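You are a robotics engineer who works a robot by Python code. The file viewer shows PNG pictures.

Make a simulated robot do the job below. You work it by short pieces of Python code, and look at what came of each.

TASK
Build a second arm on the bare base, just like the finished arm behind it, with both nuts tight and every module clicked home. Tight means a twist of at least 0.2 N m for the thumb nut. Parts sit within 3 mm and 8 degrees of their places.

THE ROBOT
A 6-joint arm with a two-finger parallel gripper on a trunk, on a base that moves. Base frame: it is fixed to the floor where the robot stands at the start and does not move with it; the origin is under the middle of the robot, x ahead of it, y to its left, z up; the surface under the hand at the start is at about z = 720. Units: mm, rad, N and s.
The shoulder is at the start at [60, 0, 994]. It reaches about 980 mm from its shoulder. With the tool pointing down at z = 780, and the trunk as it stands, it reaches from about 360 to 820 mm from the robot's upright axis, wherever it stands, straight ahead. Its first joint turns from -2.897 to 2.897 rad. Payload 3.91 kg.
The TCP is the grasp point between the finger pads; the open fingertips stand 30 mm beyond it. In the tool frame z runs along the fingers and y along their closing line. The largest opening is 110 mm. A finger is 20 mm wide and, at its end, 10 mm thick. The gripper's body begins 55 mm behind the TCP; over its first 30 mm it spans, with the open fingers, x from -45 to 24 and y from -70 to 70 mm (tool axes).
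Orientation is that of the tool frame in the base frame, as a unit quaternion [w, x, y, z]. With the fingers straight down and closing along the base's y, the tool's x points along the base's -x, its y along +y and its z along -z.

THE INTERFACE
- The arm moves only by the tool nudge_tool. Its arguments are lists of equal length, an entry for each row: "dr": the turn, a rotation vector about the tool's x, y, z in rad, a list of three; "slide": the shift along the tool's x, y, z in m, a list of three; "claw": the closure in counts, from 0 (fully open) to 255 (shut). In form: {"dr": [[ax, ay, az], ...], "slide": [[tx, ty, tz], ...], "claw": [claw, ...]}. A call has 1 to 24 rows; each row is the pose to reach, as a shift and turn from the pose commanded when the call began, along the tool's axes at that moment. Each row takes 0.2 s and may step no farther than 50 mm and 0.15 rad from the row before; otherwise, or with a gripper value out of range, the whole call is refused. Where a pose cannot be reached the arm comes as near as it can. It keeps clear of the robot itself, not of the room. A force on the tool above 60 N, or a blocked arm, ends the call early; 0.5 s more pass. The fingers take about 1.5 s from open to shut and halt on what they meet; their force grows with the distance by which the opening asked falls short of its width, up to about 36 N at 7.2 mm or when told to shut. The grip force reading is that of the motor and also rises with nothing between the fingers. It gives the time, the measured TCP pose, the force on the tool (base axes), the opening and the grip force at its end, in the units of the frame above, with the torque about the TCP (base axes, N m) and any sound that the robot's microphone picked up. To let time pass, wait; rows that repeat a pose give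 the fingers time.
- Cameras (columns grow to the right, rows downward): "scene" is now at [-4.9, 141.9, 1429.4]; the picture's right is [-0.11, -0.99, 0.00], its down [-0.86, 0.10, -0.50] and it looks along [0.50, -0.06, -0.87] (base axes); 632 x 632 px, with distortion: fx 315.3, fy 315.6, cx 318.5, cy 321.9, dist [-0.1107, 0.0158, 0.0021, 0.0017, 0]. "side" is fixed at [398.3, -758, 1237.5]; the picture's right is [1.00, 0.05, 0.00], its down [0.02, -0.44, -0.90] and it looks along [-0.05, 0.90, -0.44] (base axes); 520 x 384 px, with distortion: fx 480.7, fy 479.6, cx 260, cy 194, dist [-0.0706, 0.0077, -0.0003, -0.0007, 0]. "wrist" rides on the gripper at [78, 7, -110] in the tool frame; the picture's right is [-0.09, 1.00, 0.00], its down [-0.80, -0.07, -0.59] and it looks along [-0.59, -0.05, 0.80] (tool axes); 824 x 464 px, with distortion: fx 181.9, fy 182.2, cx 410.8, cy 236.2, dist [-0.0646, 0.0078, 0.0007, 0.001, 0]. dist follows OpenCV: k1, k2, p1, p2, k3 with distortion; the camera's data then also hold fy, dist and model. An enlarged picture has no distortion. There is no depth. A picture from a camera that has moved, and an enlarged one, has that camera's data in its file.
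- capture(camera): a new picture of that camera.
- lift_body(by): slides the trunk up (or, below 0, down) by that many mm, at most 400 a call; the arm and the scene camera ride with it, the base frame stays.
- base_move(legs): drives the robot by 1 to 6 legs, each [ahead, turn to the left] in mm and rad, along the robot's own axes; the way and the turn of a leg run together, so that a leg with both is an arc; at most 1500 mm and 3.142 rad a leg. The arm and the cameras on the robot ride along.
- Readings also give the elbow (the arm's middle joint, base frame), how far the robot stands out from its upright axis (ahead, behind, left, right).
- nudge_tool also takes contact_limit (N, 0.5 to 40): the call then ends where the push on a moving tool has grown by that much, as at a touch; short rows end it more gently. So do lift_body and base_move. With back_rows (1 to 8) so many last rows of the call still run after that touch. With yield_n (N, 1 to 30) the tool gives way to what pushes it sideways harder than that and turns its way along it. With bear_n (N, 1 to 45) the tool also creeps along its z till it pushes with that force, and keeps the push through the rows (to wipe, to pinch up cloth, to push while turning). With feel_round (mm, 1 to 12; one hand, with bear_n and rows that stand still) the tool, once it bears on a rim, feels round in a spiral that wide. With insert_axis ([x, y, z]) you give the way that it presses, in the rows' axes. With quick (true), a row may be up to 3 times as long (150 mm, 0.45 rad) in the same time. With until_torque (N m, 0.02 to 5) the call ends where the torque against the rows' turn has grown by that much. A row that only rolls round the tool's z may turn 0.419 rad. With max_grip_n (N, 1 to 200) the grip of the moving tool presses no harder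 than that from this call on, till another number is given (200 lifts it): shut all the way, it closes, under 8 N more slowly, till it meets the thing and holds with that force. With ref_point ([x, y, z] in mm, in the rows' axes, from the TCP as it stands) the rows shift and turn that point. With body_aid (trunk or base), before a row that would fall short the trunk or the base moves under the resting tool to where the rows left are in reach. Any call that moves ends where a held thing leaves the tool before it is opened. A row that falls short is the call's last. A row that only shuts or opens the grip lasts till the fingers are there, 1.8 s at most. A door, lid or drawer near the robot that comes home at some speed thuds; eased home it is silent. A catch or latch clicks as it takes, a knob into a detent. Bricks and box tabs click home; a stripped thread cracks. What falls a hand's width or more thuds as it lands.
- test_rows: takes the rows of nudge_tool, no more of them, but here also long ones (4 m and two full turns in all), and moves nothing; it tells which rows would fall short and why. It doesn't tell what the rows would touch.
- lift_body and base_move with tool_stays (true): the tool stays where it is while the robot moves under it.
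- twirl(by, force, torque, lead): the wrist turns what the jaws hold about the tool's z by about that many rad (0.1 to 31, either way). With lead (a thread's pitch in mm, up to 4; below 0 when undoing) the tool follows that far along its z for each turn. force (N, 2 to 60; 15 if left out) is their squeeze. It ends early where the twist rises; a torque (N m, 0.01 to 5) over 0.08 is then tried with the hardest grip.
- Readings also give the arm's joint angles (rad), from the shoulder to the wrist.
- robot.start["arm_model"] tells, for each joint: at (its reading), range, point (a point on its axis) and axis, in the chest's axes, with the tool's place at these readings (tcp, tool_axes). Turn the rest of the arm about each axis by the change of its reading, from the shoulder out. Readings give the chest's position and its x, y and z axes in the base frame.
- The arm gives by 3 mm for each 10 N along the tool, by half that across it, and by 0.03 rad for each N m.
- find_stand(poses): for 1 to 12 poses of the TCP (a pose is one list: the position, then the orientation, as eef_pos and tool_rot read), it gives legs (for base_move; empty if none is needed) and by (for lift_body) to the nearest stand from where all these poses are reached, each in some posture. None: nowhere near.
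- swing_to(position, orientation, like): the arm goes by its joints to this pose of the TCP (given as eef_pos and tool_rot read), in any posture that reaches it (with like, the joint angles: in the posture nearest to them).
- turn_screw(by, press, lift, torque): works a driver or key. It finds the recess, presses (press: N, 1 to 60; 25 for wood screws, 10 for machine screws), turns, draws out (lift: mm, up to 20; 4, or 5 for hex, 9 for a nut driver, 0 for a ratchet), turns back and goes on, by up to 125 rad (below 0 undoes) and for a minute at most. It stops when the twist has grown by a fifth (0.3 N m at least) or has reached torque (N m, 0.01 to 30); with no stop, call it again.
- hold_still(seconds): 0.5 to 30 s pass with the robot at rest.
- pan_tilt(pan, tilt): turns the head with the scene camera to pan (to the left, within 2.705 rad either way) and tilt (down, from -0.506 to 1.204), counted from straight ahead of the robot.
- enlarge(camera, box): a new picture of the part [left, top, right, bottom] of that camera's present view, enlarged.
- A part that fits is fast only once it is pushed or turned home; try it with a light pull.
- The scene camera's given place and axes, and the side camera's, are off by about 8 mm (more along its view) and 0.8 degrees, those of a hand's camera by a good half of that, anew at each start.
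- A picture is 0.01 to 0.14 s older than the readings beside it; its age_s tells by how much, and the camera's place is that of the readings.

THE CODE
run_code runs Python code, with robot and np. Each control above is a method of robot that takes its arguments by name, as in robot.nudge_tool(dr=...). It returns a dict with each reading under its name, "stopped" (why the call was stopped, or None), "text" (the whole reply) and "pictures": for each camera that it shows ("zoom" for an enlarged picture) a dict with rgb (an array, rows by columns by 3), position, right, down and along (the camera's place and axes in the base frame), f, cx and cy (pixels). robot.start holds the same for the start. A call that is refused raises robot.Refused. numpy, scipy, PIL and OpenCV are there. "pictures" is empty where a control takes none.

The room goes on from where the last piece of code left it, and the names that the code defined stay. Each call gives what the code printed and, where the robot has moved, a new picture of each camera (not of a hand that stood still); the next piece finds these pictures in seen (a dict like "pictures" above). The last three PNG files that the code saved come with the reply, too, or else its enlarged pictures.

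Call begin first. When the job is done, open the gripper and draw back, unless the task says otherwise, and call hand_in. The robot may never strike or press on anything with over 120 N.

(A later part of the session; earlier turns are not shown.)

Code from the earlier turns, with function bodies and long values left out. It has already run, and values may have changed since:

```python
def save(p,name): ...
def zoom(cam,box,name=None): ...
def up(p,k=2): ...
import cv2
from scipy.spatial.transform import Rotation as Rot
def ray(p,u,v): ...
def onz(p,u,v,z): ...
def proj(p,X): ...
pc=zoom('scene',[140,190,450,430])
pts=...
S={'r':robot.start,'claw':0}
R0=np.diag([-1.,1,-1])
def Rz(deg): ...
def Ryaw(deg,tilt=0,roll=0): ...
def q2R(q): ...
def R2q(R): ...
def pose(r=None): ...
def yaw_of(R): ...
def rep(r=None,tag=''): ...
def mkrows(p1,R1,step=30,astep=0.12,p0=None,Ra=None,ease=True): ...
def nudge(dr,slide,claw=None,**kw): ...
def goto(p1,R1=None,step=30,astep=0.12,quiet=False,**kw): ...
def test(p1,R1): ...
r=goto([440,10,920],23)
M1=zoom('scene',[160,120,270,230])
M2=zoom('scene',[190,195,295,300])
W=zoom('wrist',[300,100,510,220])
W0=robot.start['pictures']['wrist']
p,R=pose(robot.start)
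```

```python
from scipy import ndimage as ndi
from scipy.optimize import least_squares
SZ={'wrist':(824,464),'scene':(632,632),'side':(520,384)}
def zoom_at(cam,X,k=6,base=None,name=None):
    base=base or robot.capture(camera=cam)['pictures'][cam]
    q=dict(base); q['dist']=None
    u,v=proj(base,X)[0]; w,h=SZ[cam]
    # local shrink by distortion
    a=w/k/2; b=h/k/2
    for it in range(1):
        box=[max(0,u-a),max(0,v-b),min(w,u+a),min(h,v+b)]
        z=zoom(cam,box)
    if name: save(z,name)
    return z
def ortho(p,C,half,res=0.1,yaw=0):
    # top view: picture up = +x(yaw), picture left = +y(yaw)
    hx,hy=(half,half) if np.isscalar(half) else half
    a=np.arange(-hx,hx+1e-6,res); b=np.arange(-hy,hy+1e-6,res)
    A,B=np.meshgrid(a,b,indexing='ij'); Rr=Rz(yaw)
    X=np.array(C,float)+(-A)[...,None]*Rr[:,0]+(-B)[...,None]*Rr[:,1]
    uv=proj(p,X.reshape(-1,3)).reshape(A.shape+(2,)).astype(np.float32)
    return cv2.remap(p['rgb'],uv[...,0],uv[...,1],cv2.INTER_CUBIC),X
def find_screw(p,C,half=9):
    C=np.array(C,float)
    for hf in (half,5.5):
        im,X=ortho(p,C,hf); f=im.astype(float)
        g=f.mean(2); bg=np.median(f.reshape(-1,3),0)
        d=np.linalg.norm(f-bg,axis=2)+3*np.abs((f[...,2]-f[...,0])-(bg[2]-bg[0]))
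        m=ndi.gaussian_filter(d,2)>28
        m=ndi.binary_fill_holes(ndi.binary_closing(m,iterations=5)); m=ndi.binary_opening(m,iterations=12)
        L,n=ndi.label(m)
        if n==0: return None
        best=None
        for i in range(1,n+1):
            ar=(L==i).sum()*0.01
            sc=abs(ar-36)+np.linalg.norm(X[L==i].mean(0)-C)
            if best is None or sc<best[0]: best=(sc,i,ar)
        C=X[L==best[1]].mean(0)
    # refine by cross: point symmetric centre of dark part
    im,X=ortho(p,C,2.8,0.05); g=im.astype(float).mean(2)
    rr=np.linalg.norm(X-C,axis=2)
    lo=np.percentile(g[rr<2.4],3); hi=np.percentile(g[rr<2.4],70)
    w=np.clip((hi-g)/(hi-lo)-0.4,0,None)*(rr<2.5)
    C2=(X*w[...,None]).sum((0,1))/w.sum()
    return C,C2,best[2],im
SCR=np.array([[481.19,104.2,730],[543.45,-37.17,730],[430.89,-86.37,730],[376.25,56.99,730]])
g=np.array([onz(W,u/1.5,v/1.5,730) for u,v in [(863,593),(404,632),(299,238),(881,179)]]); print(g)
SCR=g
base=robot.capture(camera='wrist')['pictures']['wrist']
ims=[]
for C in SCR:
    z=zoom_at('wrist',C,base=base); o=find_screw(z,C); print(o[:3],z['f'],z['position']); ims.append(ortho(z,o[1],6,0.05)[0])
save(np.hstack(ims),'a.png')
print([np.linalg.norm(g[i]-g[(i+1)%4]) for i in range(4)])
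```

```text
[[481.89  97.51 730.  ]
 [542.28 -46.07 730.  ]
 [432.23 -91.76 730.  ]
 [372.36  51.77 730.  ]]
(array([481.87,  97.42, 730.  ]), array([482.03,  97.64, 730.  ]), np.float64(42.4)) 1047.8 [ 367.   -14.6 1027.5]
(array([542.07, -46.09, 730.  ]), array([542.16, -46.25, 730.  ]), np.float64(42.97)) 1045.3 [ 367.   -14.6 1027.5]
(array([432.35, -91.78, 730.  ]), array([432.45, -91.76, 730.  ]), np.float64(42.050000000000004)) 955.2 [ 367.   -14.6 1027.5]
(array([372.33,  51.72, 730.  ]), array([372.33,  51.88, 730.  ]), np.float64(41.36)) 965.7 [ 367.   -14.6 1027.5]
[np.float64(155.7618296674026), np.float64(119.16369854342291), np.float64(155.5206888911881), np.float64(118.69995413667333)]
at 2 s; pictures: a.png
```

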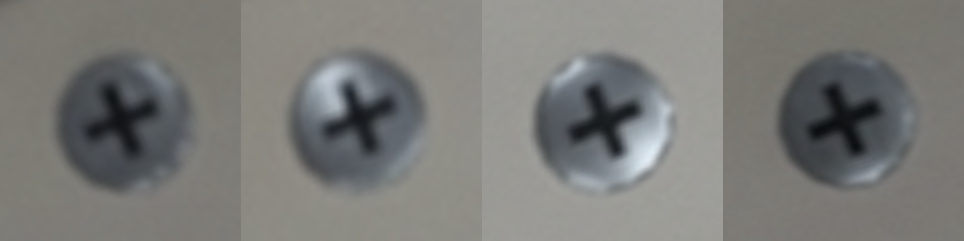

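```python
def find_cross(p,C):
    o=find_screw(p,C)
    if o is None or abs(o[2]-42)>12: return None
    C=o[0]
    for _ in range(2):
        im,X=ortho(p,C,3.2,0.05); g=ndi.gaussian_filter(im.astype(float).mean(2),1.5)
        cl=cv2.morphologyEx(g,cv2.MORPH_CLOSE,cv2.getStructuringElement(cv2.MORPH_ELLIPSE,(45,45)))
        rr=np.linalg.norm(X-C,axis=2)
        ratio=1-g/cl
        w=np.clip(ratio/np.percentile(ratio[rr<2],95)-0.5,0,0.3)*(rr<2.6)
        C=(X*w[...,None]).sum((0,1))/w.sum()
    if np.linalg.norm(C-o[0])>0.8: return None
    return C
def campose(p): return np.array(p['position'],float),np.stack([p['right'],p['down'],p['along']],1)
CAL=[]
def snap():
    r=robot.capture(camera='wrist'); base=r['pictures']['wrist']; rec=dict(r={k:S['r'][k] for k in ('eef_pos','tool_rot','joint angles','chest position')},cam=campose(base),obs={})
    out=[]
    for i,C in enumerate(SCR):
        u,v=proj(base,C)[0]
        if not(80<u<744 and 25<v<250): continue
        z=zoom_at('wrist',C,base=base); c=find_cross(z,C)
        if c is None: continue
        u,v=proj(z,c)[0]; rec['obs'][i]=((u-z['cx'])/z['f'],(v-z['cy'])/z['f']); out.append((i,np.round(c[:2],1).tolist()))
    p,R=pose(); print('   camoff',R.T@(rec['cam'][0]-p),out)
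    CAL.append(rec)
snap()
for P,Rr in [([470,10,860],23),([500,20,830],23),([480,-20,840],-20),([450,-40,850],-65),([480,40,840],65),([450,60,860],110),([520,30,880],Ryaw(23,15)),([470,0,880],Ryaw(23,-20)),([480,20,870],Ryaw(23,0,18)),([480,0,870],Ryaw(23,0,-18)),([520,20,980],23)]:
    r=goto(P,Rr)
    if r['stopped']: break
    snap()
```

```text
camoff [  77.08    6.32 -109.92] [(0, [482.0, 97.6]), (1, [542.2, -46.2]), (2, [432.4, -91.8]), (3, [372.3, 51.9])]
 p [470.1   9.6 861.8] yaw 23.32 zax [ 0.32 -0.4 ] F [0.1 0.2 0. ] T [-0.04 -0.03 -0.05] w 109.5 g 0.0 stop None []
   camoff [  75.04    6.02 -109.63] [(0, [484.1, 98.5]), (1, [544.5, -45.6]), (2, [434.6, -91.2]), (3, [374.5, 52.6])]
 p [499.8  19.9 829.4] yaw 23.18 zax [-0.2  -0.16] F [-0.1  0.2  0.3] T [-0.02 -0.03 -0.01] w 109.5 g 0.0 stop None []
   camoff [  76.29    6.99 -109.78] [(0, [482.6, 99.3]), (1, [542.9, -44.5]), (2, [433.2, -90.2]), (3, [373.1, 53.4])]
 p [480.1 -20.6 839.9] yaw -20.39 zax [0.04 0.23] F [-0.2  0.3  0.3] T [ 0.01  0.   -0.02] w 109.5 g 0.1 stop None []
   camoff [  76.97    8.97 -109.81] [(0, [481.0, 97.7]), (1, [541.3, -46.0]), (2, [431.4, -92.0]), (3, [371.4, 52.1])]
 p [450.  -39.7 849.9] yaw -65.09 zax [ 0.19 -0.12] F [0.3 0.  0.1] T [ 0.01  0.   -0.02] w 109.5 g 0.0 stop None []
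   camoff [  78.36    9.01 -110.65] [(0, [480.2, 98.9]), (1, [540.5, -45.0]), (2, [430.6, -91.1]), (3, [370.4, 53.1])]
 p [480.1  40.2 840.2] yaw 65.41 zax [-0.44  0.26] F [ 0.8 -0.6  0.6] T [0.   0.03 0.01] w 109.5 g 0.0 stop None []
   camoff [  77.23    5.85 -111.23] [(0, [483.0, 101.9]), (1, [543.6, -42.8]), (3, [372.8, 55.5])]
 p [450.7  60.6 861.5] yaw 109.95 zax [ 0.35 -0.1 ] F [-0.3 -0.1  0.4] T [-0.02  0.   -0.02] w 109.5 g 0.1 stop None []
   camoff [  78.07    4.44 -109.93] [(0, [483.6, 103.6]), (1, [544.1, -40.7]), (2, [434.1, -86.8]), (3, [373.7, 57.3])]
 p [519.8  29.5 877.6] yaw 22.88 zax [-13.62  -6.  ] F [0.3 0.8 0.1] T [0.   0.01 0.  ] w 109.5 g 0.0 stop None []
   camoff [  77.47    7.83 -111.44] [(0, [482.5, 98.8]), (1, [542.9, -45.2]), (2, [432.8, -91.2]), (3, [372.8, 52.9])]
 p [470.3   0.7 880.8] yaw 22.71 zax [18.05  7.54] F [ 0.8  0.1 -0.3] T [ 0.   -0.04  0.02] w 109.5 g 0.1 stop None []
   camoff [  77.21    6.26 -110.6 ] [(0, [484.5, 99.3]), (1, [544.7, -45.3]), (2, [434.5, -91.1]), (3, [374.2, 53.2])]
 p [479.1  19.6 870.5] yaw 23.39 zax [  7.17 -16.21] F [-0.3 -0.7  0.9] T [ 0.01  0.   -0.01] w 109.5 g 0.0 stop None []
   camoff [  77.35    6.77 -109.99] [(0, [483.7, 98.5]), (1, [544.2, -46.3]), (2, [433.7, -92.1]), (3, [373.4, 52.3])]
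 p [480.6   0.2 870.5] yaw 23.01 zax [-6.98 16.71] F [ 0.1 -0.3  0.8] T [ 0.03 -0.02  0.01] w 109.5 g 0.0 stop None []
   camoff [  76.44    6.31 -109.15] [(0, [482.2, 98.6]), (1, [539.0, -49.5]), (2, [432.9, -90.3]), (3, [373.0, 53.1])]
 p [520.2  20.6 979.2] yaw 22.73 zax [-0.02 -0.47] F [ 1.3 -0.2  0.1] T [ 0.    0.02 -0.01] w 109.5 g 0.1 stop None []
   camoff [  78.4     6.82 -110.28] [(0, [482.2, 98.6]), (1, [542.3, -45.4]), (2, [432.4, -91.2]), (3, [372.4, 52.7])]
at 23 s; pictures: scene, wrist, side, 097_zoom.png, 098_zoom.png, 099_zoom.png
```

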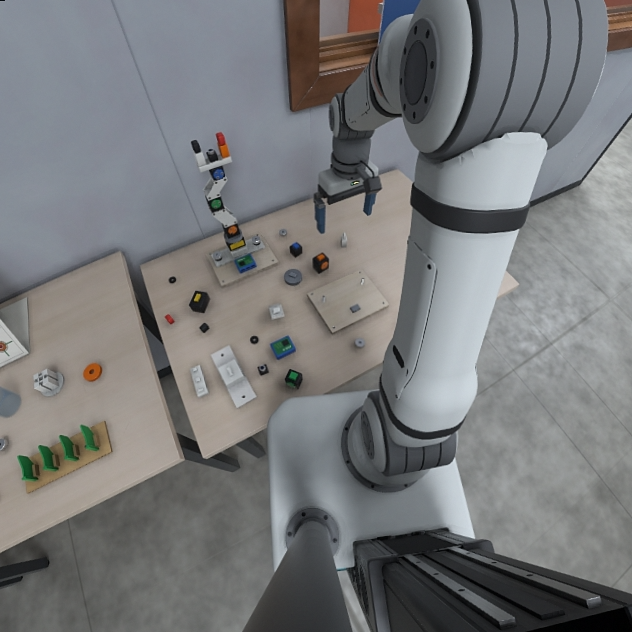

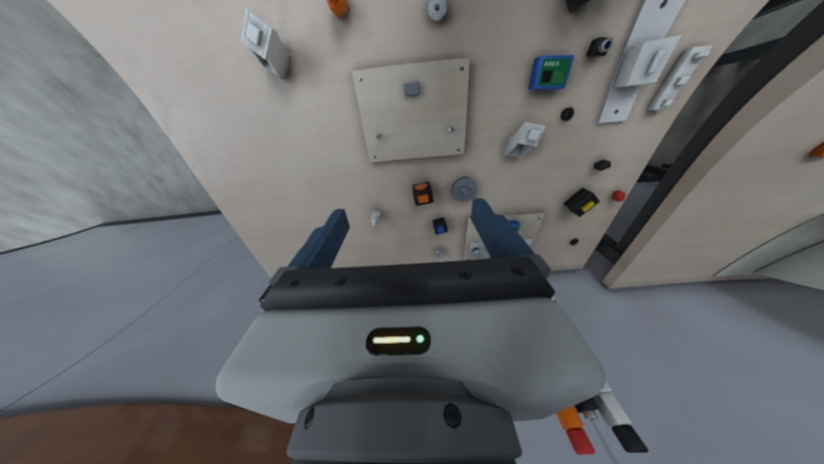

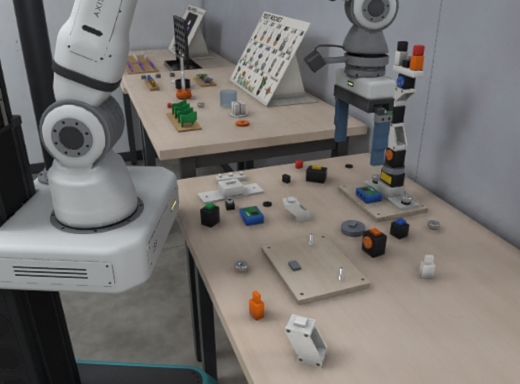

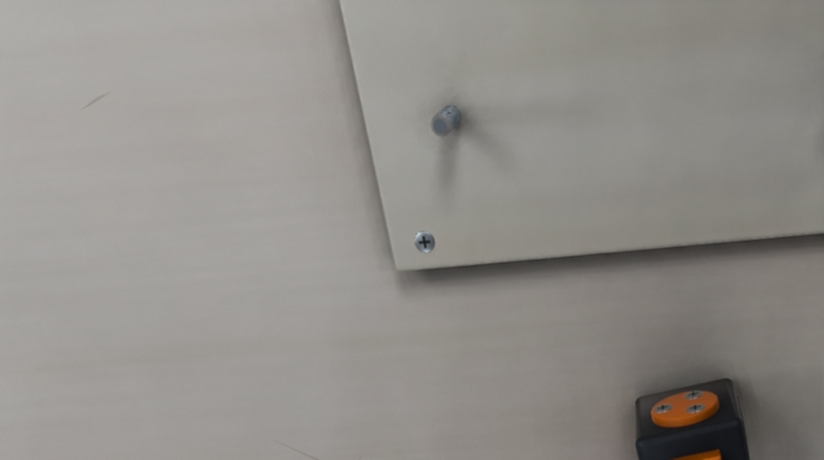

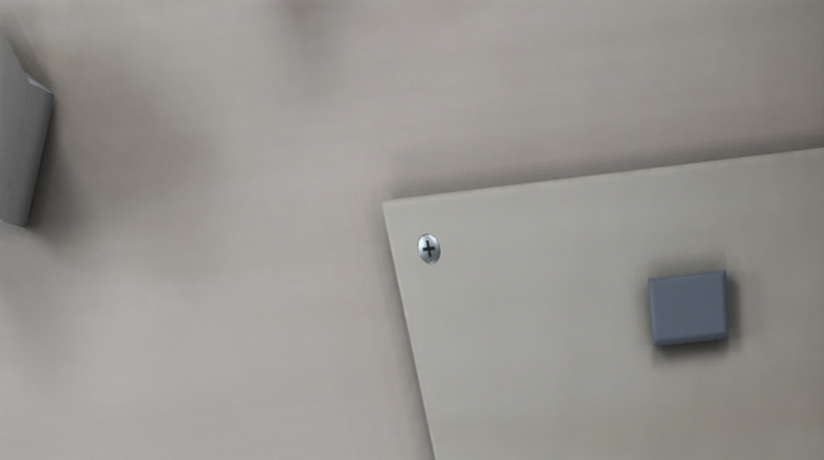

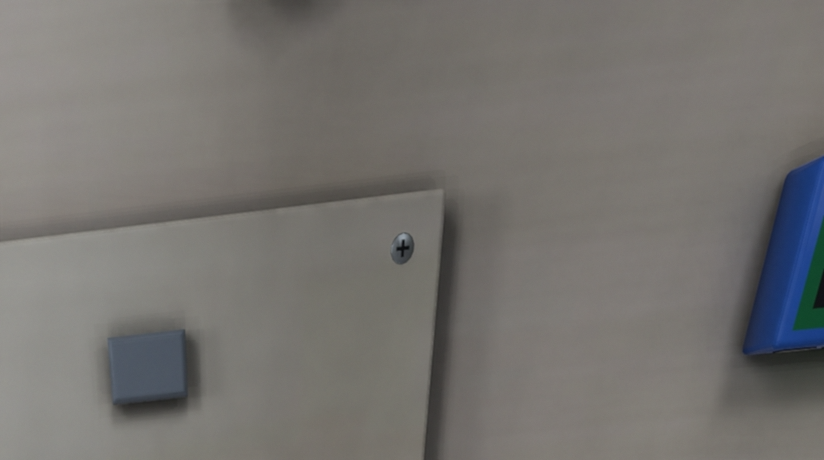

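```python
CAL[10]['obs'].pop(1,None)
AM=robot.start['arm_model']
def fk(q,chest,dq=None):
    p=np.array(AM['tcp'],float); R=np.array(AM['tool_axes'],float).T
    for i in reversed(range(7)):
        a=np.array(AM['axis'][i],float)
        if np.linalg.norm(a)<0.5: continue
        Q=Rot.from_rotvec(a/np.linalg.norm(a)*(q[i]-AM['at'][i]+(0 if dq is None else dq[i]))).as_matrix(); o=np.array(AM['point'][i])
        p=o+Q@(p-o); R=Q@R
    return p+np.array(chest),R
p_,R_=pose(robot.start); c_,Rc_=campose(robot.start['pictures']['wrist'])
Rtc0=Rot.from_matrix([q2R(c['r']['tool_rot']).T@c['cam'][1] for c in CAL]).mean().as_matrix()
ttc0=np.array([78,7,-110.])
def src(c,mode):
    if mode=='cam':
        R=Rot.from_matrix(c['cam'][1]).as_matrix()@Rtc0.T; return c['cam'][0]-R@ttc0,R
    if mode=='eef': return np.array(c['r']['eef_pos']),q2R(c['r']['tool_rot'])
    if mode=='fk': return fk(c['r']['joint angles'],c['r']['chest position'])
def board(x):
    cx,cy,cz,th,a,b=x
    return np.array([[cx,cy,cz]])+np.array([[a,b,0],[a,-b,0],[-a,-b,0],[-a,b,0]])@Rz(th).T
def resid(x,mode):
    t=ttc0+x[:3]; Rtc=Rot.from_rotvec(x[3:6]/57.3).as_matrix()@Rtc0; B=board(x[6:12]); out=[]
    for c in CAL:
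        p,R=src(c,mode); o=p+R@t; Rc=R@Rtc
        for i,(u,v) in c['obs'].items():
            d=Rc@np.array([u,v,1]); X=o+d*(B[i,2]-o[2])/d[2]; out+=list(X[:2]-B[i,:2])
    return np.array(out)
for mode in ('cam','eef','fk'):
    s=least_squares(resid,[0,0,0,0,0,0,457,3,730,22.7,59.5,78],args=(mode,)); print(mode,s.x,'rms',np.sqrt((s.fun**2).mean()))
    print(np.round(s.fun.reshape(-1,2)[::4].T,2))
for c in CAL:
    pe,Re=src(c,'eef'); pcm,Rcm=src(c,'cam'); pf,Rf=src(c,'fk')
    print(pcm-pe,Rot.from_matrix(Rcm@Re.T).as_rotvec()*57.3,'|',pf-pe,Rot.from_matrix(Rf@Re.T).as_rotvec()*57.3,c['r']['chest position'])
```

```text
cam [  2.7    1.51  -1.92  -0.16  -0.39  -0.49 456.38   6.01 732.41  23.17  59.53  78.01] rms 0.5218061587523358
[[-0.6   1.06 -0.6  -0.53  0.54 -0.82  0.48  0.18  0.59 -0.26 -0.27 -0.4 ]
 [-0.44 -0.09  0.23 -0.4   0.04  1.11  0.48  0.17 -0.69 -0.39  0.19  0.27]]
eef [  1.24   1.02  -5.38  -0.23   0.19  -0.38 454.69   5.23 731.48  23.05  60.31  79.14] rms 0.434612669384411
[[-0.53 -0.48 -0.27 -0.18  0.66 -0.6   0.68  0.28 -0.18  0.27  0.54  0.16]
 [-0.3   0.36  0.61 -0.15  0.2   0.09  0.3  -0.25 -0.16 -0.06 -0.21  0.44]]
fk [  0.56   2.03  -2.57   0.02   0.13  -0.41 455.14   4.16 734.12  23.12  59.4   77.9 ] rms 0.38874463725923025
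[[ 0.48 -0.55 -0.26  0.96 -0.55 -0.3   0.16  0.32  0.01 -0.41 -0.57 -0.2 ]
 [ 0.08 -0.75  0.04 -0.13  0.05  0.22 -0.15  0.62 -0.17 -0.53  0.17 -0.03]]
[ 1.14 -0.28 -0.06] [-0.06 -0.04  0.09] | [ 1.42 -0.91  1.98] [-0.06 -0.06  0.17] [0.4, -1.0, 995.2]
[ 3.15  0.06 -0.37] [-0.    0.01 -0.16] | [ 0.86 -1.88  0.57] [ 0.09  0.16 -0.15] [0.3, -1.0, 995.2]
[ 1.58  0.58 -0.24] [-0.06 -0.01  0.02] | [ 0.4  -1.19  1.48] [-0.12 -0.02  0.06] [0.4, -1.0, 995.2]
[ 1.49  1.14 -0.18] [-0.11  0.05 -0.11] | [ 1.23 -0.84  1.95] [ 0.03 -0.06 -0.04] [0.7, -0.9, 995.2]
[1.8  1.15 0.69] [-0.03 -0.01  0.08] | [ 0.2  -0.55  1.26] [-0.03  0.12  0.19] [0.4, -1.0, 995.2]
[1.38 0.43 1.35] [ 0.07 -0.06  0.1 ] | [ 0.56 -1.07  1.53] [ 0.01 -0.11  0.11] [0.6, -1.1, 995.2]
[ 2.38  0.61 -0.18] [-0.1   0.03  0.  ] | [ 0.47 -1.57  0.64] [-0.15  0.04 -0.09] [0.5, -0.9, 995.2]
[0.6  1.06 1.28] [ 0.   -0.04 -0.09] | [-0.27 -0.27  2.02] [ 0.07  0.   -0.06] [0.6, -1.0, 995.2]
[ 0.79 -0.25  0.95] [ 0.04 -0.05  0.09] | [-0.23 -1.3   2.02] [0.12 0.05 0.13] [0.6, -0.8, 995.2]
[0.7  0.12 0.07] [ 0.06 -0.01 -0.02] | [-0.14 -1.27  0.91] [-0.02  0.   -0.1 ] [0.2, -1.2, 995.2]
[ 1.42  0.24 -1.13] [-0.    0.09 -0.01] | [-0.29 -1.06  0.58] [ 0.03  0.07 -0.08] [0.5, -0.8, 995.2]
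[-0.46 -0.17  0.2 ] [0.05 0.08 0.05] | [-0.56 -0.71  1.49] [0.05 0.15 0.2 ] [0.7, -1.1, 995.2]
at 23 s; pictures: none, as the robot has not moved
```

```python
def grip(c,n=1,**kw):
    r=nudge([[0,0,0]]*n,[[0,0,0]]*n,[c]*n,**kw); return r
def claw_for(w): return int(round(np.clip(255*(1-w/110),0,255)))
goto([460,-100,900],0)
FI={}
for w in (110,70,30,0):
    r=grip(claw_for(w)); rep(r)
    FI[w]=(r['width'],zoom('wrist',[312,170,512,282]))
save(np.vstack([np.hstack([FI[110][1]['rgb'],FI[70][1]['rgb']]),np.hstack([FI[30][1]['rgb'],FI[0][1]['rgb']])]),'a.png')
r=grip(claw_for(30))
p,R=pose()
z=zoom_at('side',p,k=5); save(up(z,2),'b.png')
z=zoom('wrist',[343,185,480,262]); save(up(z,1.5),'c.png')
```

```text
p [ 459.2 -100.6  899.1] yaw 0.00 zax [-0.11  0.34] F [0.5 0.5 0.3] T [0.04 0.03 0.03] w 109.5 g 0.0 stop None []
 p [ 459.3 -100.7  899.1] yaw 0.11 zax [-0.11  0.23] F [ 0.4 -0.1 -0.1] T [-0.01  0.    0.03] w 109.5 g 0.0 stop None []
 p [ 459.4 -100.6  898.9] yaw 0.11 zax [-0.11  0.23] F [-0.4 -0.8 -0.1] T [0.02 0.   0.  ] w 70.0 g 0.0 stop None []
 p [ 458.7 -100.5  900.1] yaw 0.11 zax [-0.11  0.23] F [ 0.   0.7 -0.2] T [-0.01 -0.05  0.  ] w 30.1 g 0.1 stop None []
 p [ 458.9 -100.5  899.9] yaw 0.11 zax [-0.11  0.23] F [-0.4 -0.4  0.1] T [-0.02 -0.01 -0.02] w 0.0 g 28.1 stop None []
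at 28 s; pictures: scene, wrist, side, a.png, b.png, c.png
```

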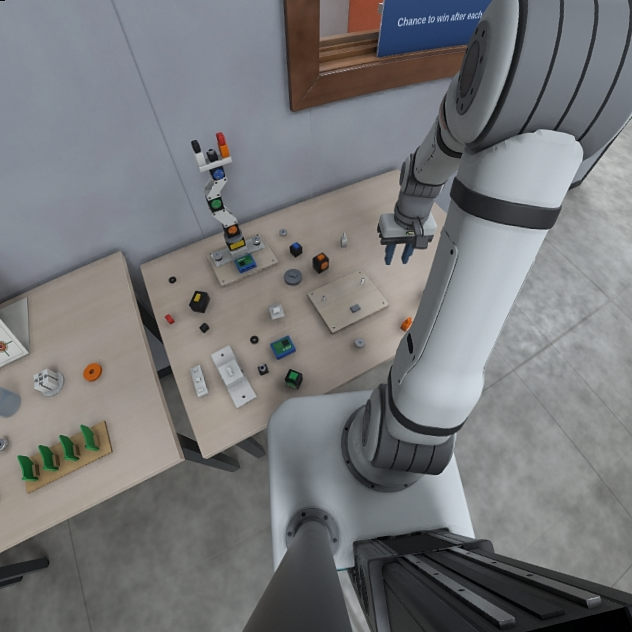

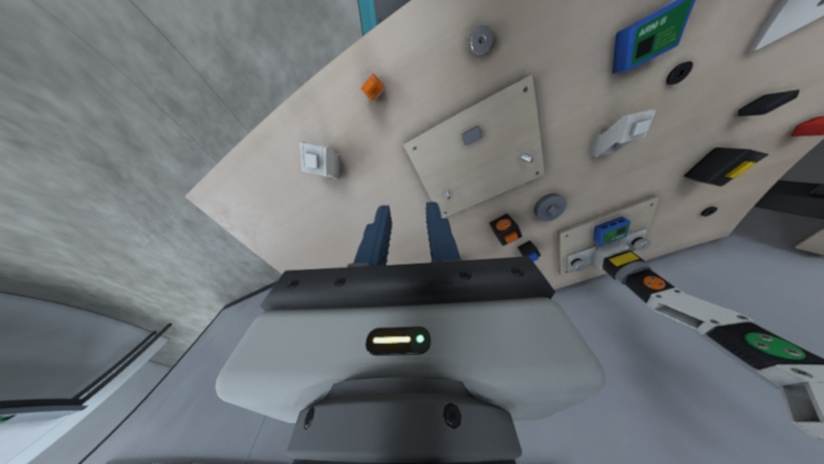

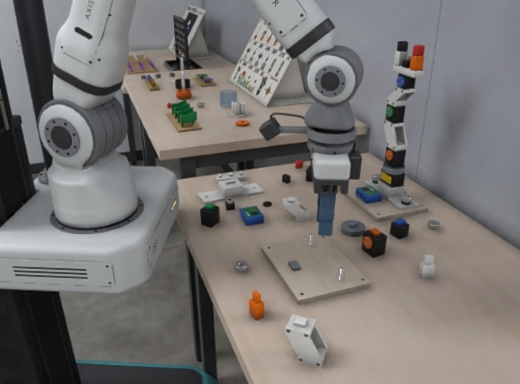

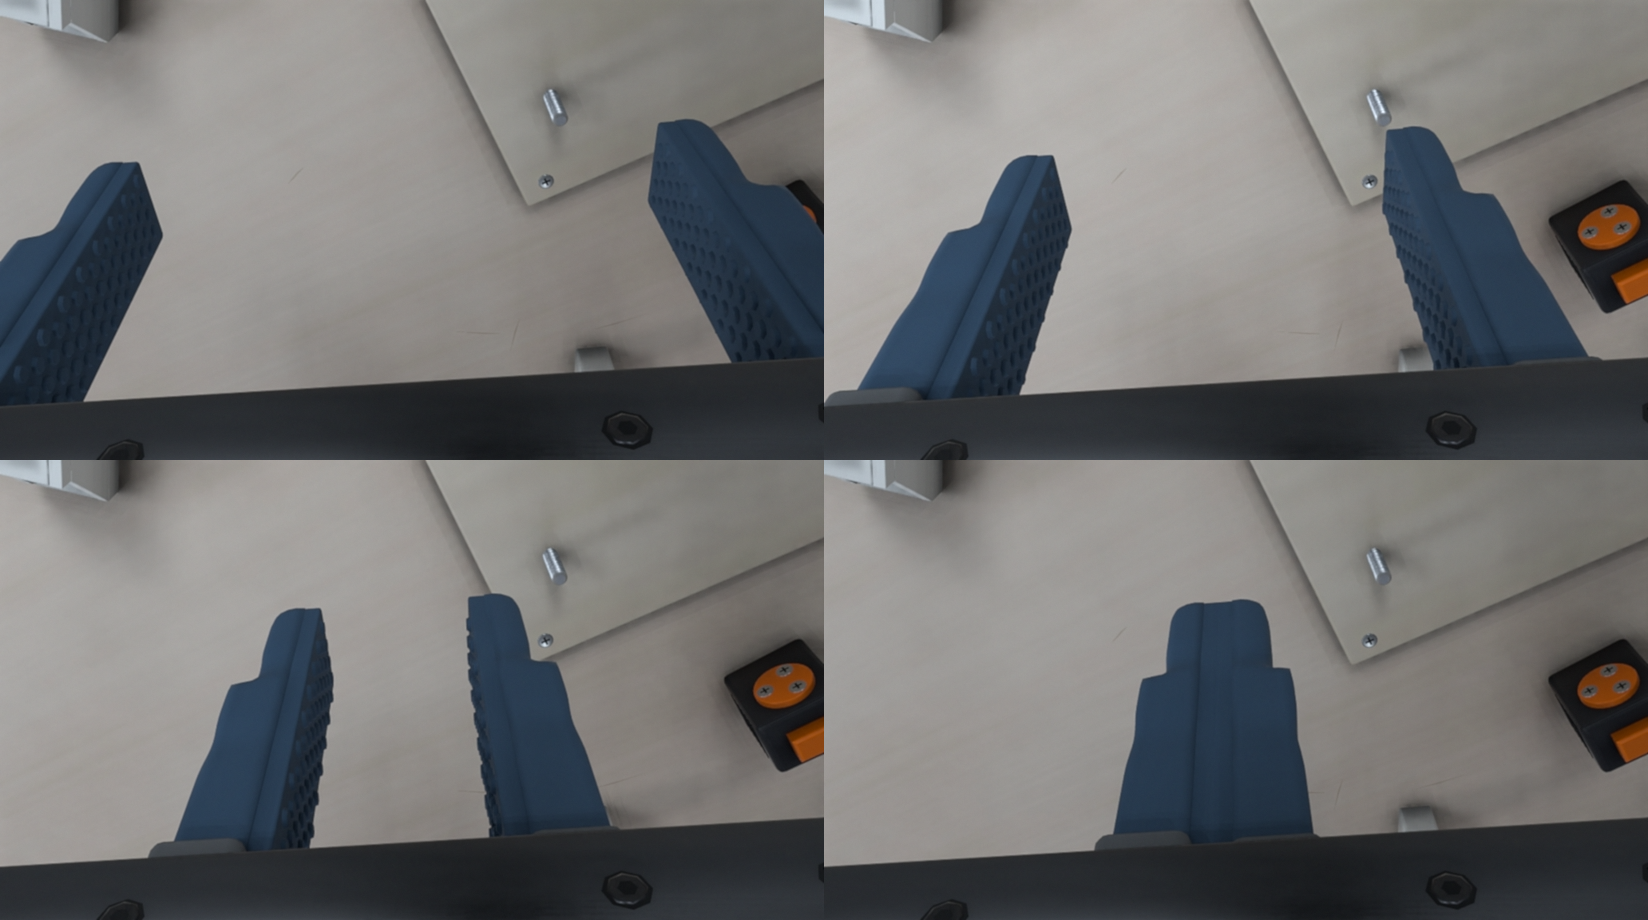

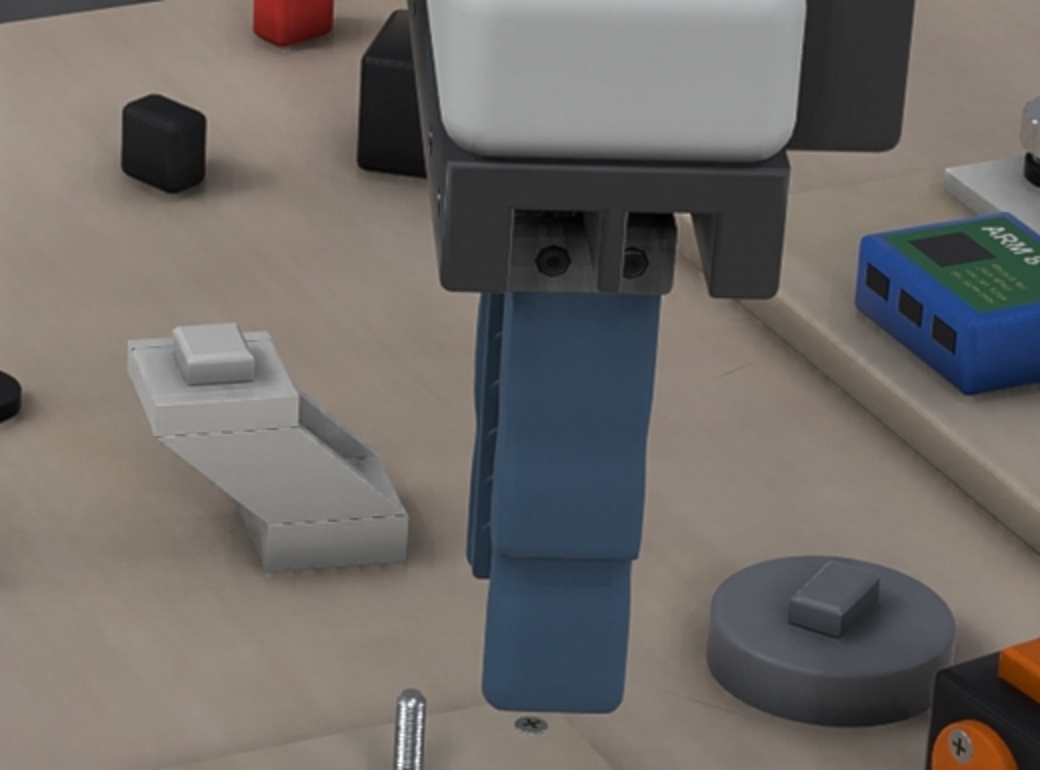

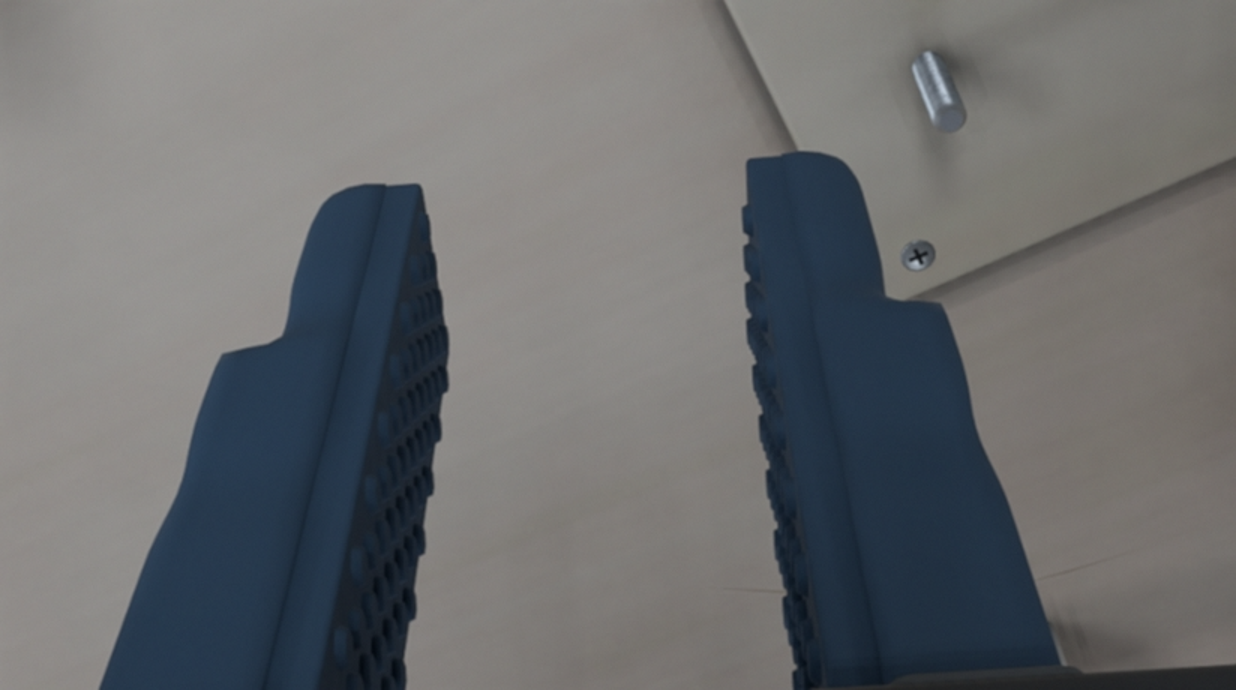

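```python
fo=[(110,(138,162),(1,-1)),(110,(162,236),(-1,-1)),(110,(658,123),(1,1)),(110,(648,202),(-1,1)),(70,(229,155),(1,-1)),(70,(247,230),(-1,-1)),(70,(563,130),(1,1)),(70,(559,207),(-1,1)),(30,(321,148),(1,-1)),(30,(469,137),(1,1))]
def fres(t,Rtc,hx=9.5,zt=29.7,gap=0.5):
    out=[]
    for w,(u,v),(sx,sy) in fo:
        ww,z=FI[w]; X=np.array([sx*hx,sy*(ww/2+gap),zt]); c=Rtc.T@(X-t)
        out+=[(z['cx']+z['f']*c[0]/c[2]-u)*c[2]/z['f'],(z['cy']+z['f']*c[1]/c[2]-v)*c[2]/z['f']]
    return np.array(out)
for rv in ([0,0,0],[-0.1,0.05,-0.42]):
    Rtc=Rot.from_rotvec(np.array(rv)/57.3).as_matrix()@Rtc0
    s=least_squares(lambda x:fres(x[:3],Rtc,x[3],29.7,x[4]),list(ttc0)+[9.5,0.5]); print(s.x,np.round(s.fun,2))
s=least_squares(lambda x:fres(x[:3],Rot.from_rotvec(x[5:8]/57.3).as_matrix()@Rtc0,x[3],29.7,x[4]),list(ttc0)+[9.5,0.5,0,0,0]); print(s.x,np.round(s.fun,2))
def joint(x):
    t=ttc0+x[:3]; Rtc=Rot.from_rotvec(x[3:6]/57.3).as_matrix()@Rtc0
    out=[fres(t,Rtc,x[12],29.7,x[13])*3]
    for k,mode in enumerate(('cam','eef','fk')):
        xx=x[:12].copy(); xx[6:9]+=0 if mode=='eef' else x[14+3*(k//2):17+3*(k//2)]
        out.append(resid(xx,mode)*0.5)
    return np.concatenate(out)
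s=least_squares(joint,[0,0,0,0,0,0,457,3,730,22.7,59.5,78,9.5,.5,0,0,0,0,0,0]); print(s.x); print(np.round(s.fun[:20]/3,2),np.sqrt((s.fun[20:]**2).mean())*2)
HE=s.x.copy()
```

```text
[  78.47    8.96 -110.85    9.54    0.65] [ 0.03  0.27  0.32  0.16  0.08 -0.31  0.1  -0.36 -0.2   0.22  0.1   0.09 -0.05 -0.18  0.11  0.01 -0.18  0.14 -0.31 -0.04]
[  78.45    8.1  -110.99    9.54    0.66] [ 0.01 -0.06  0.18 -0.12  0.1   0.01 -0.01 -0.06 -0.14  0.01  0.02 -0.09  0.04  0.03  0.07  0.2  -0.08  0.04 -0.19  0.04]
[  76.11    6.53 -112.48    9.47    0.67   -0.59    1.02   -0.62] [ 0.03 -0.03  0.01 -0.01 -0.01 -0.02 -0.07 -0.13 -0.05  0.01 -0.04 -0.02  0.07 -0.    0.09  0.16  0.04  0.03 -0.08  0.02]
[  0.92   0.56  -1.89  -0.31   0.05  -0.46 454.86   5.35 732.12  23.12  59.4   77.89   9.6    0.89   1.31   0.36   0.17   0.2   -1.05   1.49]
[ 0.07 -0.    0.22 -0.05 -0.04 -0.04 -0.16 -0.13 -0.17  0.05 -0.01 -0.04  0.06 -0.01  0.07  0.15 -0.21  0.06 -0.03  0.01] 0.5382131912319015
at 28 s; pictures: none, as the robot has not moved
```

```python
TTC=ttc0+HE[:3]; RTC=Rot.from_rotvec(HE[3:6]/57.3).as_matrix()@Rtc0
BRD=board(HE[6:12]); BYAW=HE[9]; BC=HE[6:9].copy(); SCR=BRD.copy()
OFF={'cam':HE[14:17],'fk':HE[17:20]}
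def est_pose(cam=None,r=None):
    r=r or S['r']
    if cam is None: cam=campose(robot.capture(camera='wrist')['pictures']['wrist'])
    c=dict(r=r,cam=cam); ps=[];Rs=[]
    for m in ('eef','cam','fk'):
        p,R=src(c,m); ps.append(p-OFF.get(m,0)); Rs.append(R)
    return np.mean(ps,0),Rot.from_matrix(Rs).mean().as_matrix()
def setcam(z,p,R):
    z=dict(z); Rc=R@RTC; z['position']=p+R@TTC; z['right'],z['down'],z['along']=Rc[:,0],Rc[:,1],Rc[:,2]; z['tool']=(p.copy(),R.copy()); return z
def wbase():
    b=robot.capture(camera='wrist')['pictures']['wrist']; p,R=est_pose(campose(b)); return setcam(b,p,R)
def wz(X,k=6,base=None):
    base=base or wbase(); z=zoom_at('wrist',X,k,base); return setcam(z,*base['tool'])
def pnp(base=None,wt=0.3,verbose=False):
    base=base or wbase(); p0,Ra=base['tool']; obs=[]
    for i,C in enumerate(BRD):
        u,v=proj(base,C)[0]
        if not(80<u<744 and 25<v<250): continue
        z=wz(C,base=base); c=find_cross(z,C)
        if c is None or np.linalg.norm(c-C)>4: continue
        obs.append((C,z,proj(z,c)[0]))
    def f(x):
        p=p0+x[:3]; R=Rot.from_rotvec(x[3:]/57.3).as_matrix()@Ra; out=[]
        for C,z,uv in obs: out+=list((proj(setcam(z,p,R),C)[0]-uv)/0.3)
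        return np.array(out+list(x[:3]/1.0*wt)+list(x[3:]/0.07*wt))
    s=least_squares(f,np.zeros(6))
    if verbose: print('pnp',len(obs),s.x,np.round(s.fun[:-6]*0.3,2))
    return p0+s.x[:3],Rot.from_rotvec(s.x[3:]/57.3).as_matrix()@Ra
grip(0)
goto([490,20,830],BYAW)
b=wbase(); pa,Ra=pnp(b,verbose=True); cum=np.zeros(3)
for d in [(5,0,0),(5,0,0),(-5,0,0),(-5,0,0),(0,3,0),(0,-1,0),(0,-1,0),(0,-1,0),(1,0,0),(-1,0,0),(0,0,20),(0,0,-20),(0,0,-40),(0,0,40)]:
    nudge([[0,0,0]],[d]); cum+=d
    b=wbase(); p,R=pnp(b)
    print(cum,'true err',Ra.T@(p-pa)-cum,Rot.from_matrix(Ra.T@R).as_rotvec()*57.3,'est err',Ra.T@(b['tool'][0]-p),'eef err',Ra.T@(pose()[0]-p))
save(b,'a.png')
```

```text
p [490.1  21.9 830.7] yaw 23.32 zax [ 0.02 -0.11] F [ 0.9 -0.1  0.3] T [ 0.02 -0.02  0.01] w 110.1 g 0.1 stop None []
pnp 4 [ 0.91  0.22 -0.08 -0.23 -0.03  0.02] [-0.13  0.04  0.2   0.14 -0.02 -0.13 -0.03 -0.02]
[5. 0. 0.] true err [ 0.18 -0.72 -0.55] [-0.05 -0.16  0.15] est err [-0.25 -0.6   0.26] eef err [-0.25 -0.34  0.21]
[10.  0.  0.] true err [ 0.15 -0.33  0.21] [ 0.01 -0.1   0.16] est err [-0.25 -0.36  0.3 ] eef err [-0.52  0.78  0.65]
[5. 0. 0.] true err [ 0.28 -0.4  -0.01] [-0.05 -0.07  0.14] est err [ 0.22 -0.83 -0.06] eef err [ 0.9  -0.76 -0.03]
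[0. 0. 0.] true err [ 0.44 -0.68 -0.87] [-0.12 -0.1   0.15] est err [ 0.49 -0.43  0.26] eef err [ 0.72 -1.47 -0.48]
[0. 3. 0.] true err [ 0.3  -0.96 -0.5 ] [-0.12 -0.09  0.17] est err [ 0.16 -1.03 -0.37] eef err [ 0.12 -0.47 -0.26]
[0. 2. 0.] true err [ 0.66 -0.84 -0.37] [-0.15 -0.1   0.15] est err [-0.11 -0.28 -0.41] eef err [-0.47  0.2  -1.1 ]
[0. 1. 0.] true err [ 1.12 -0.66 -1.04] [-0.12 -0.09  0.15] est err [ 0.17 -0.56 -0.42] eef err [ 0.34  0.36 -0.62]
[0. 0. 0.] true err [ 0.33 -0.63 -0.92] [-0.1  -0.11  0.15] est err [ 0.58 -0.74  0.06] eef err [ 0.72 -1.01 -0.03]
[1. 0. 0.] true err [ 0.32 -0.63 -0.43] [-0.09 -0.11  0.16] est err [ 0.16 -0.74  0.25] eef err [-0.25 -0.78  0.58]
[0. 0. 0.] true err [ 1.23 -0.62 -0.46] [-0.1  -0.1   0.15] est err [ 0.18 -0.71  0.28] eef err [-0.3  -0.75  0.61]
[ 0.  0. 20.] true err [ 1.07 -1.14 -0.85] [-0.32 -0.16  0.18] est err [ 0.43 -0.01 -0.42] eef err [ 0.36  0.12 -0.3 ]
[0. 0. 0.] true err [ 0.08 -1.14 -0.51] [-0.15 -0.15  0.15] est err [ 0.48 -0.17  0.2 ] eef err [ 0.98 -0.27  0.26]
[  0.   0. -40.] true err [ 0.95 -1.86 -0.92] [-0.11 -0.07  0.14] est err [ 0.17 -0.44 -0.62] eef err [-0.09  0.2  -0.93]
[0. 0. 0.] true err [ 1.04 -1.61 -1.18] [-0.07 -0.12  0.15] est err [1.08 0.09 0.17] eef err [ 1.15 -0.64 -0.87]
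at 39 s; pictures: scene, wrist, side, a.png
```

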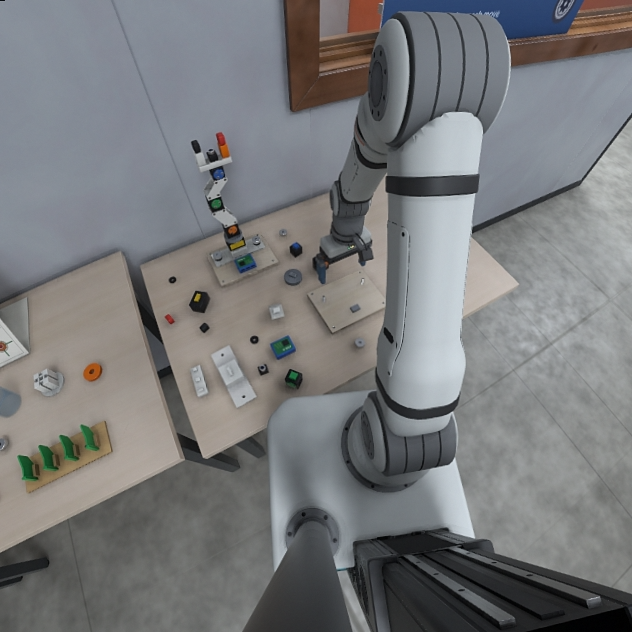

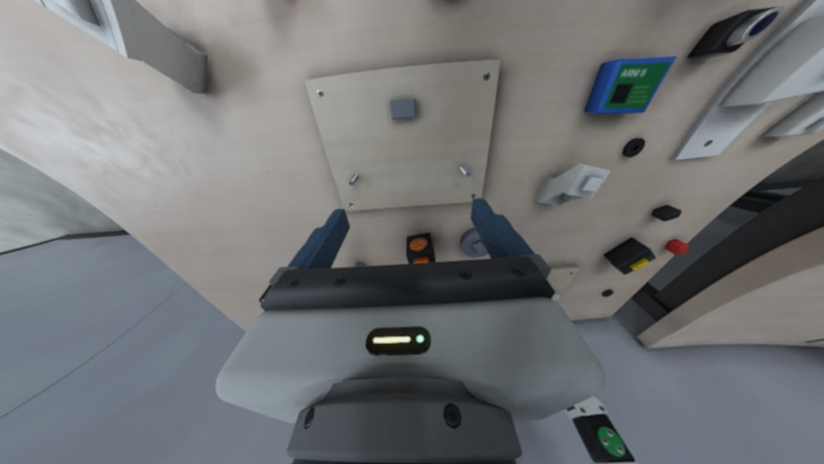

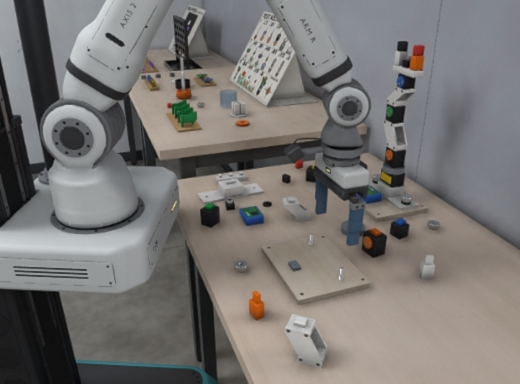

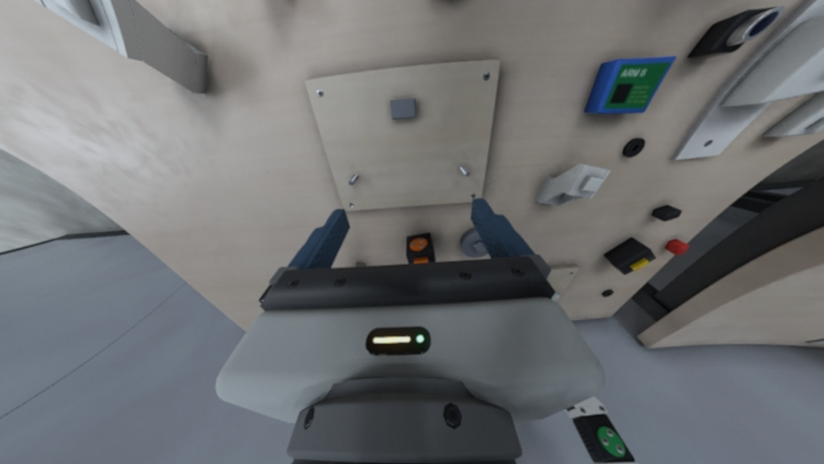

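```python
ROUGH={k:onz(pc,u,v,z)+np.array([0,-3,0]) for k,(u,v,z) in pts.items()}
PARTS=['nut1','nut2','washer1','washer2','bracket','palm','cam','green','ctrl','short','yellow','blacktip','redtip','disc','blue','orange','wfinger','ofinger','long','studL','studR','peg']
for k in PARTS: ROUGH[k][2]=(ROUGH[k][2]+720)/2
VIEWS={k:[] for k in PARTS}
def survey(names=PARTS,maxd=420):
    b=wbase(); got=[]
    for k in names:
        X=ROUGH[k]; u,v=proj(b,X)[0]; d=np.linalg.norm(X-b['position'])
        if (X-b['position'])@b['along']<50 or d>maxd: continue
        if not(190<u<634 and 25<v<235): continue
        if v>190 and (290<u<355 or 465<u<535): continue
        kk={'bracket':2.5,'palm':4,'long':4,'short':5}.get(k,6)*min(1,d/290)**0.7
        VIEWS[k].append(wz(X,kk,b)); got.append(k)
    print(got); return b
def goto(p1,R1=None,step=30,astep=0.12,quiet=False,cur=None,**kw):
    if R1 is None: R1=pose()[1]
    if np.isscalar(R1): R1=Ryaw(R1)
    for _ in range(6):
        p0,Ra=cur if cur is not None else est_pose()
        cur=None
        d,rv,n=mkrows(p1,R1,step,astep,p0,Ra)
        m=min(n,24)
        r=nudge([rv*(i+1)/n for i in range(m)],[d*(i+1)/n for i in range(m)],**kw)
        if r['stopped'] or m==n: break
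    if not quiet or r['stopped']: rep(r)
    return r
survey()
for P,y in [([400,-150,890],10),([480,-120,890],-40),([620,0,890],10),([590,60,880],35),([420,130,890],23),([380,230,880],40),([400,330,880],10),([330,380,880],50),([480,430,880],40)]:
    r=goto(P,y)
    if r['stopped']: break
    survey()
print({k:len(v) for k,v in VIEWS.items()})
save(np.zeros((8,8,3),np.uint8),'a.png')
```

```text
['washer1', 'ctrl', 'short', 'studL', 'studR', 'peg']
 p [ 400.1 -149.4  890. ] yaw 9.76 zax [-0.01  0.11] F [-0.3 -0.1  0.7] T [ 0.   -0.01  0.02] w 110.1 g 0.0 stop None []
['nut1', 'ofinger', 'long', 'studR']
 p [ 480.1 -118.1  890.7] yaw -39.99 zax [-0.26 -0.39] F [-1.  -0.1 -0.8] T [0.   0.   0.01] w 110.1 g 0.0 stop None []
['disc', 'blue', 'orange', 'ofinger', 'long', 'studL', 'studR', 'peg']
 p [619.1  -0.9 890.1] yaw 10.21 zax [-0.03  0.34] F [0.3 0.3 1.2] T [ 0.02 -0.02 -0.02] w 110.1 g 0.0 stop None []
['disc', 'orange', 'wfinger', 'studL', 'studR']
 p [587.4  59.  880.1] yaw 35.17 zax [ 0.4  -0.11] F [-0.3  0.3 -0.1] T [ 0.01  0.03 -0.01] w 110.1 g 0.0 stop None []
['washer1', 'short', 'disc', 'blue', 'orange', 'studL', 'studR']
 p [420.6 131.3 890.9] yaw 23.18 zax [-0.22 -0.05] F [-1.   0.8 -0.4] T [-0.03 -0.03  0.01] w 110.1 g 0.1 stop None []
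['nut1', 'washer1', 'bracket', 'palm', 'cam', 'ctrl', 'short', 'blacktip', 'ofinger', 'studL', 'studR', 'peg']
 p [381.6 230.4 879. ] yaw 39.52 zax [0.28 0.22] F [-0.1  0.5  0.1] T [ 0.02  0.01 -0.03] w 110.1 g 0.1 stop None []
['washer1', 'bracket', 'palm', 'cam', 'ctrl', 'short', 'orange', 'studL', 'studR', 'peg']
 p [397.5 328.3 880.4] yaw 9.98 zax [-0.36  0.2 ] F [-0.3  0.2  0.2] T [0.04 0.02 0.01] w 110.1 g 0.0 stop None []
['washer1', 'bracket', 'palm', 'cam', 'ctrl', 'short', 'yellow', 'blacktip', 'studL']
 p [329.4 379.6 881.7] yaw 50.57 zax [ 0.1  -0.21] F [0.1 0.5 0.2] T [-0.02  0.    0.02] w 110.1 g 0.1 stop None []
['washer1', 'bracket', 'palm', 'cam', 'ctrl', 'short', 'blacktip']
 p [480.  429.5 880.3] yaw 39.88 zax [-0.18 -0.19] F [ 0.2 -0.6  0.5] T [ 0.03 -0.02  0.01] w 110.1 g 0.0 stop None []
['yellow', 'blacktip', 'redtip', 'disc']
{'nut1': 2, 'nut2': 0, 'washer1': 6, 'washer2': 0, 'bracket': 4, 'palm': 4, 'cam': 4, 'green': 0, 'ctrl': 5, 'short': 6, 'yellow': 2, 'blacktip': 4, 'redtip': 1, 'disc': 4, 'blue': 2, 'orange': 4, 'wfinger': 1, 'ofinger': 3, 'long': 2, 'studL': 7, 'studR': 7, 'peg': 4}
at 54 s; pictures: scene, wrist, side, a.png
```

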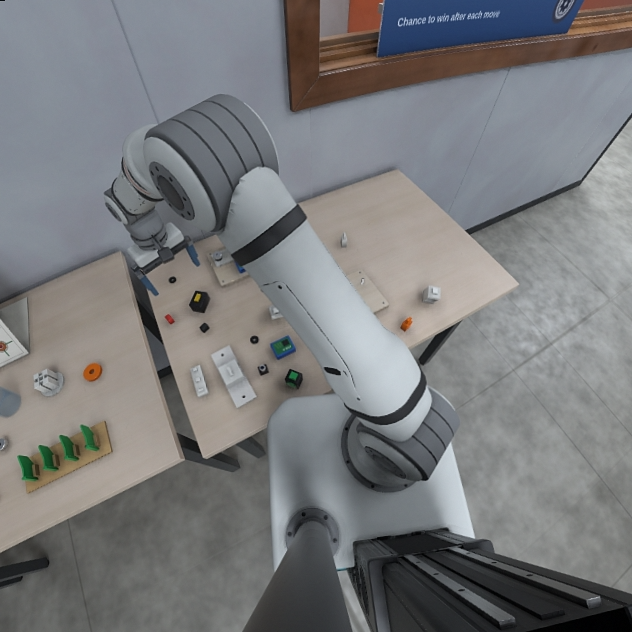

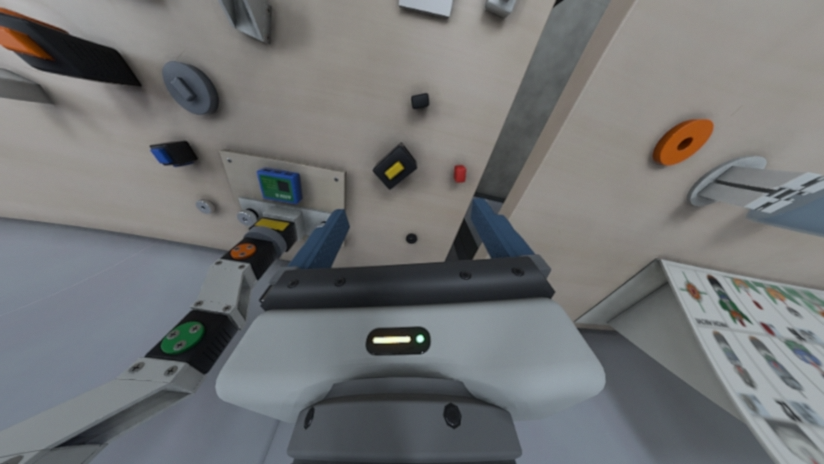

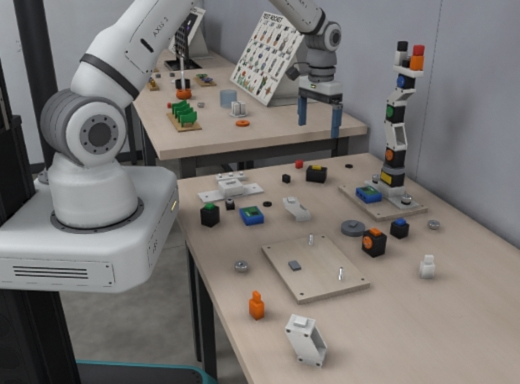

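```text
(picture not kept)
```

```python
def tile(ims,cols=2):
    ims=[(i['rgb'] if isinstance(i,dict) else i) for i in ims]
    h=max(i.shape[0] for i in ims); w=max(i.shape[1] for i in ims); rows=-(-len(ims)//cols)
    out=np.zeros((rows*h,cols*w,3),np.uint8)
    for n,i in enumerate(ims): out[n//cols*h:n//cols*h+i.shape[0],n%cols*w:n%cols*w+i.shape[1]]=i
    return out
save(tile(VIEWS['bracket']),'a.png'); save(tile(VIEWS['palm']),'b.png'); save(tile(VIEWS['yellow']+VIEWS['disc'][:2]),'c.png')
```

```text
at 54 s; pictures: a.png, b.png, c.png
```

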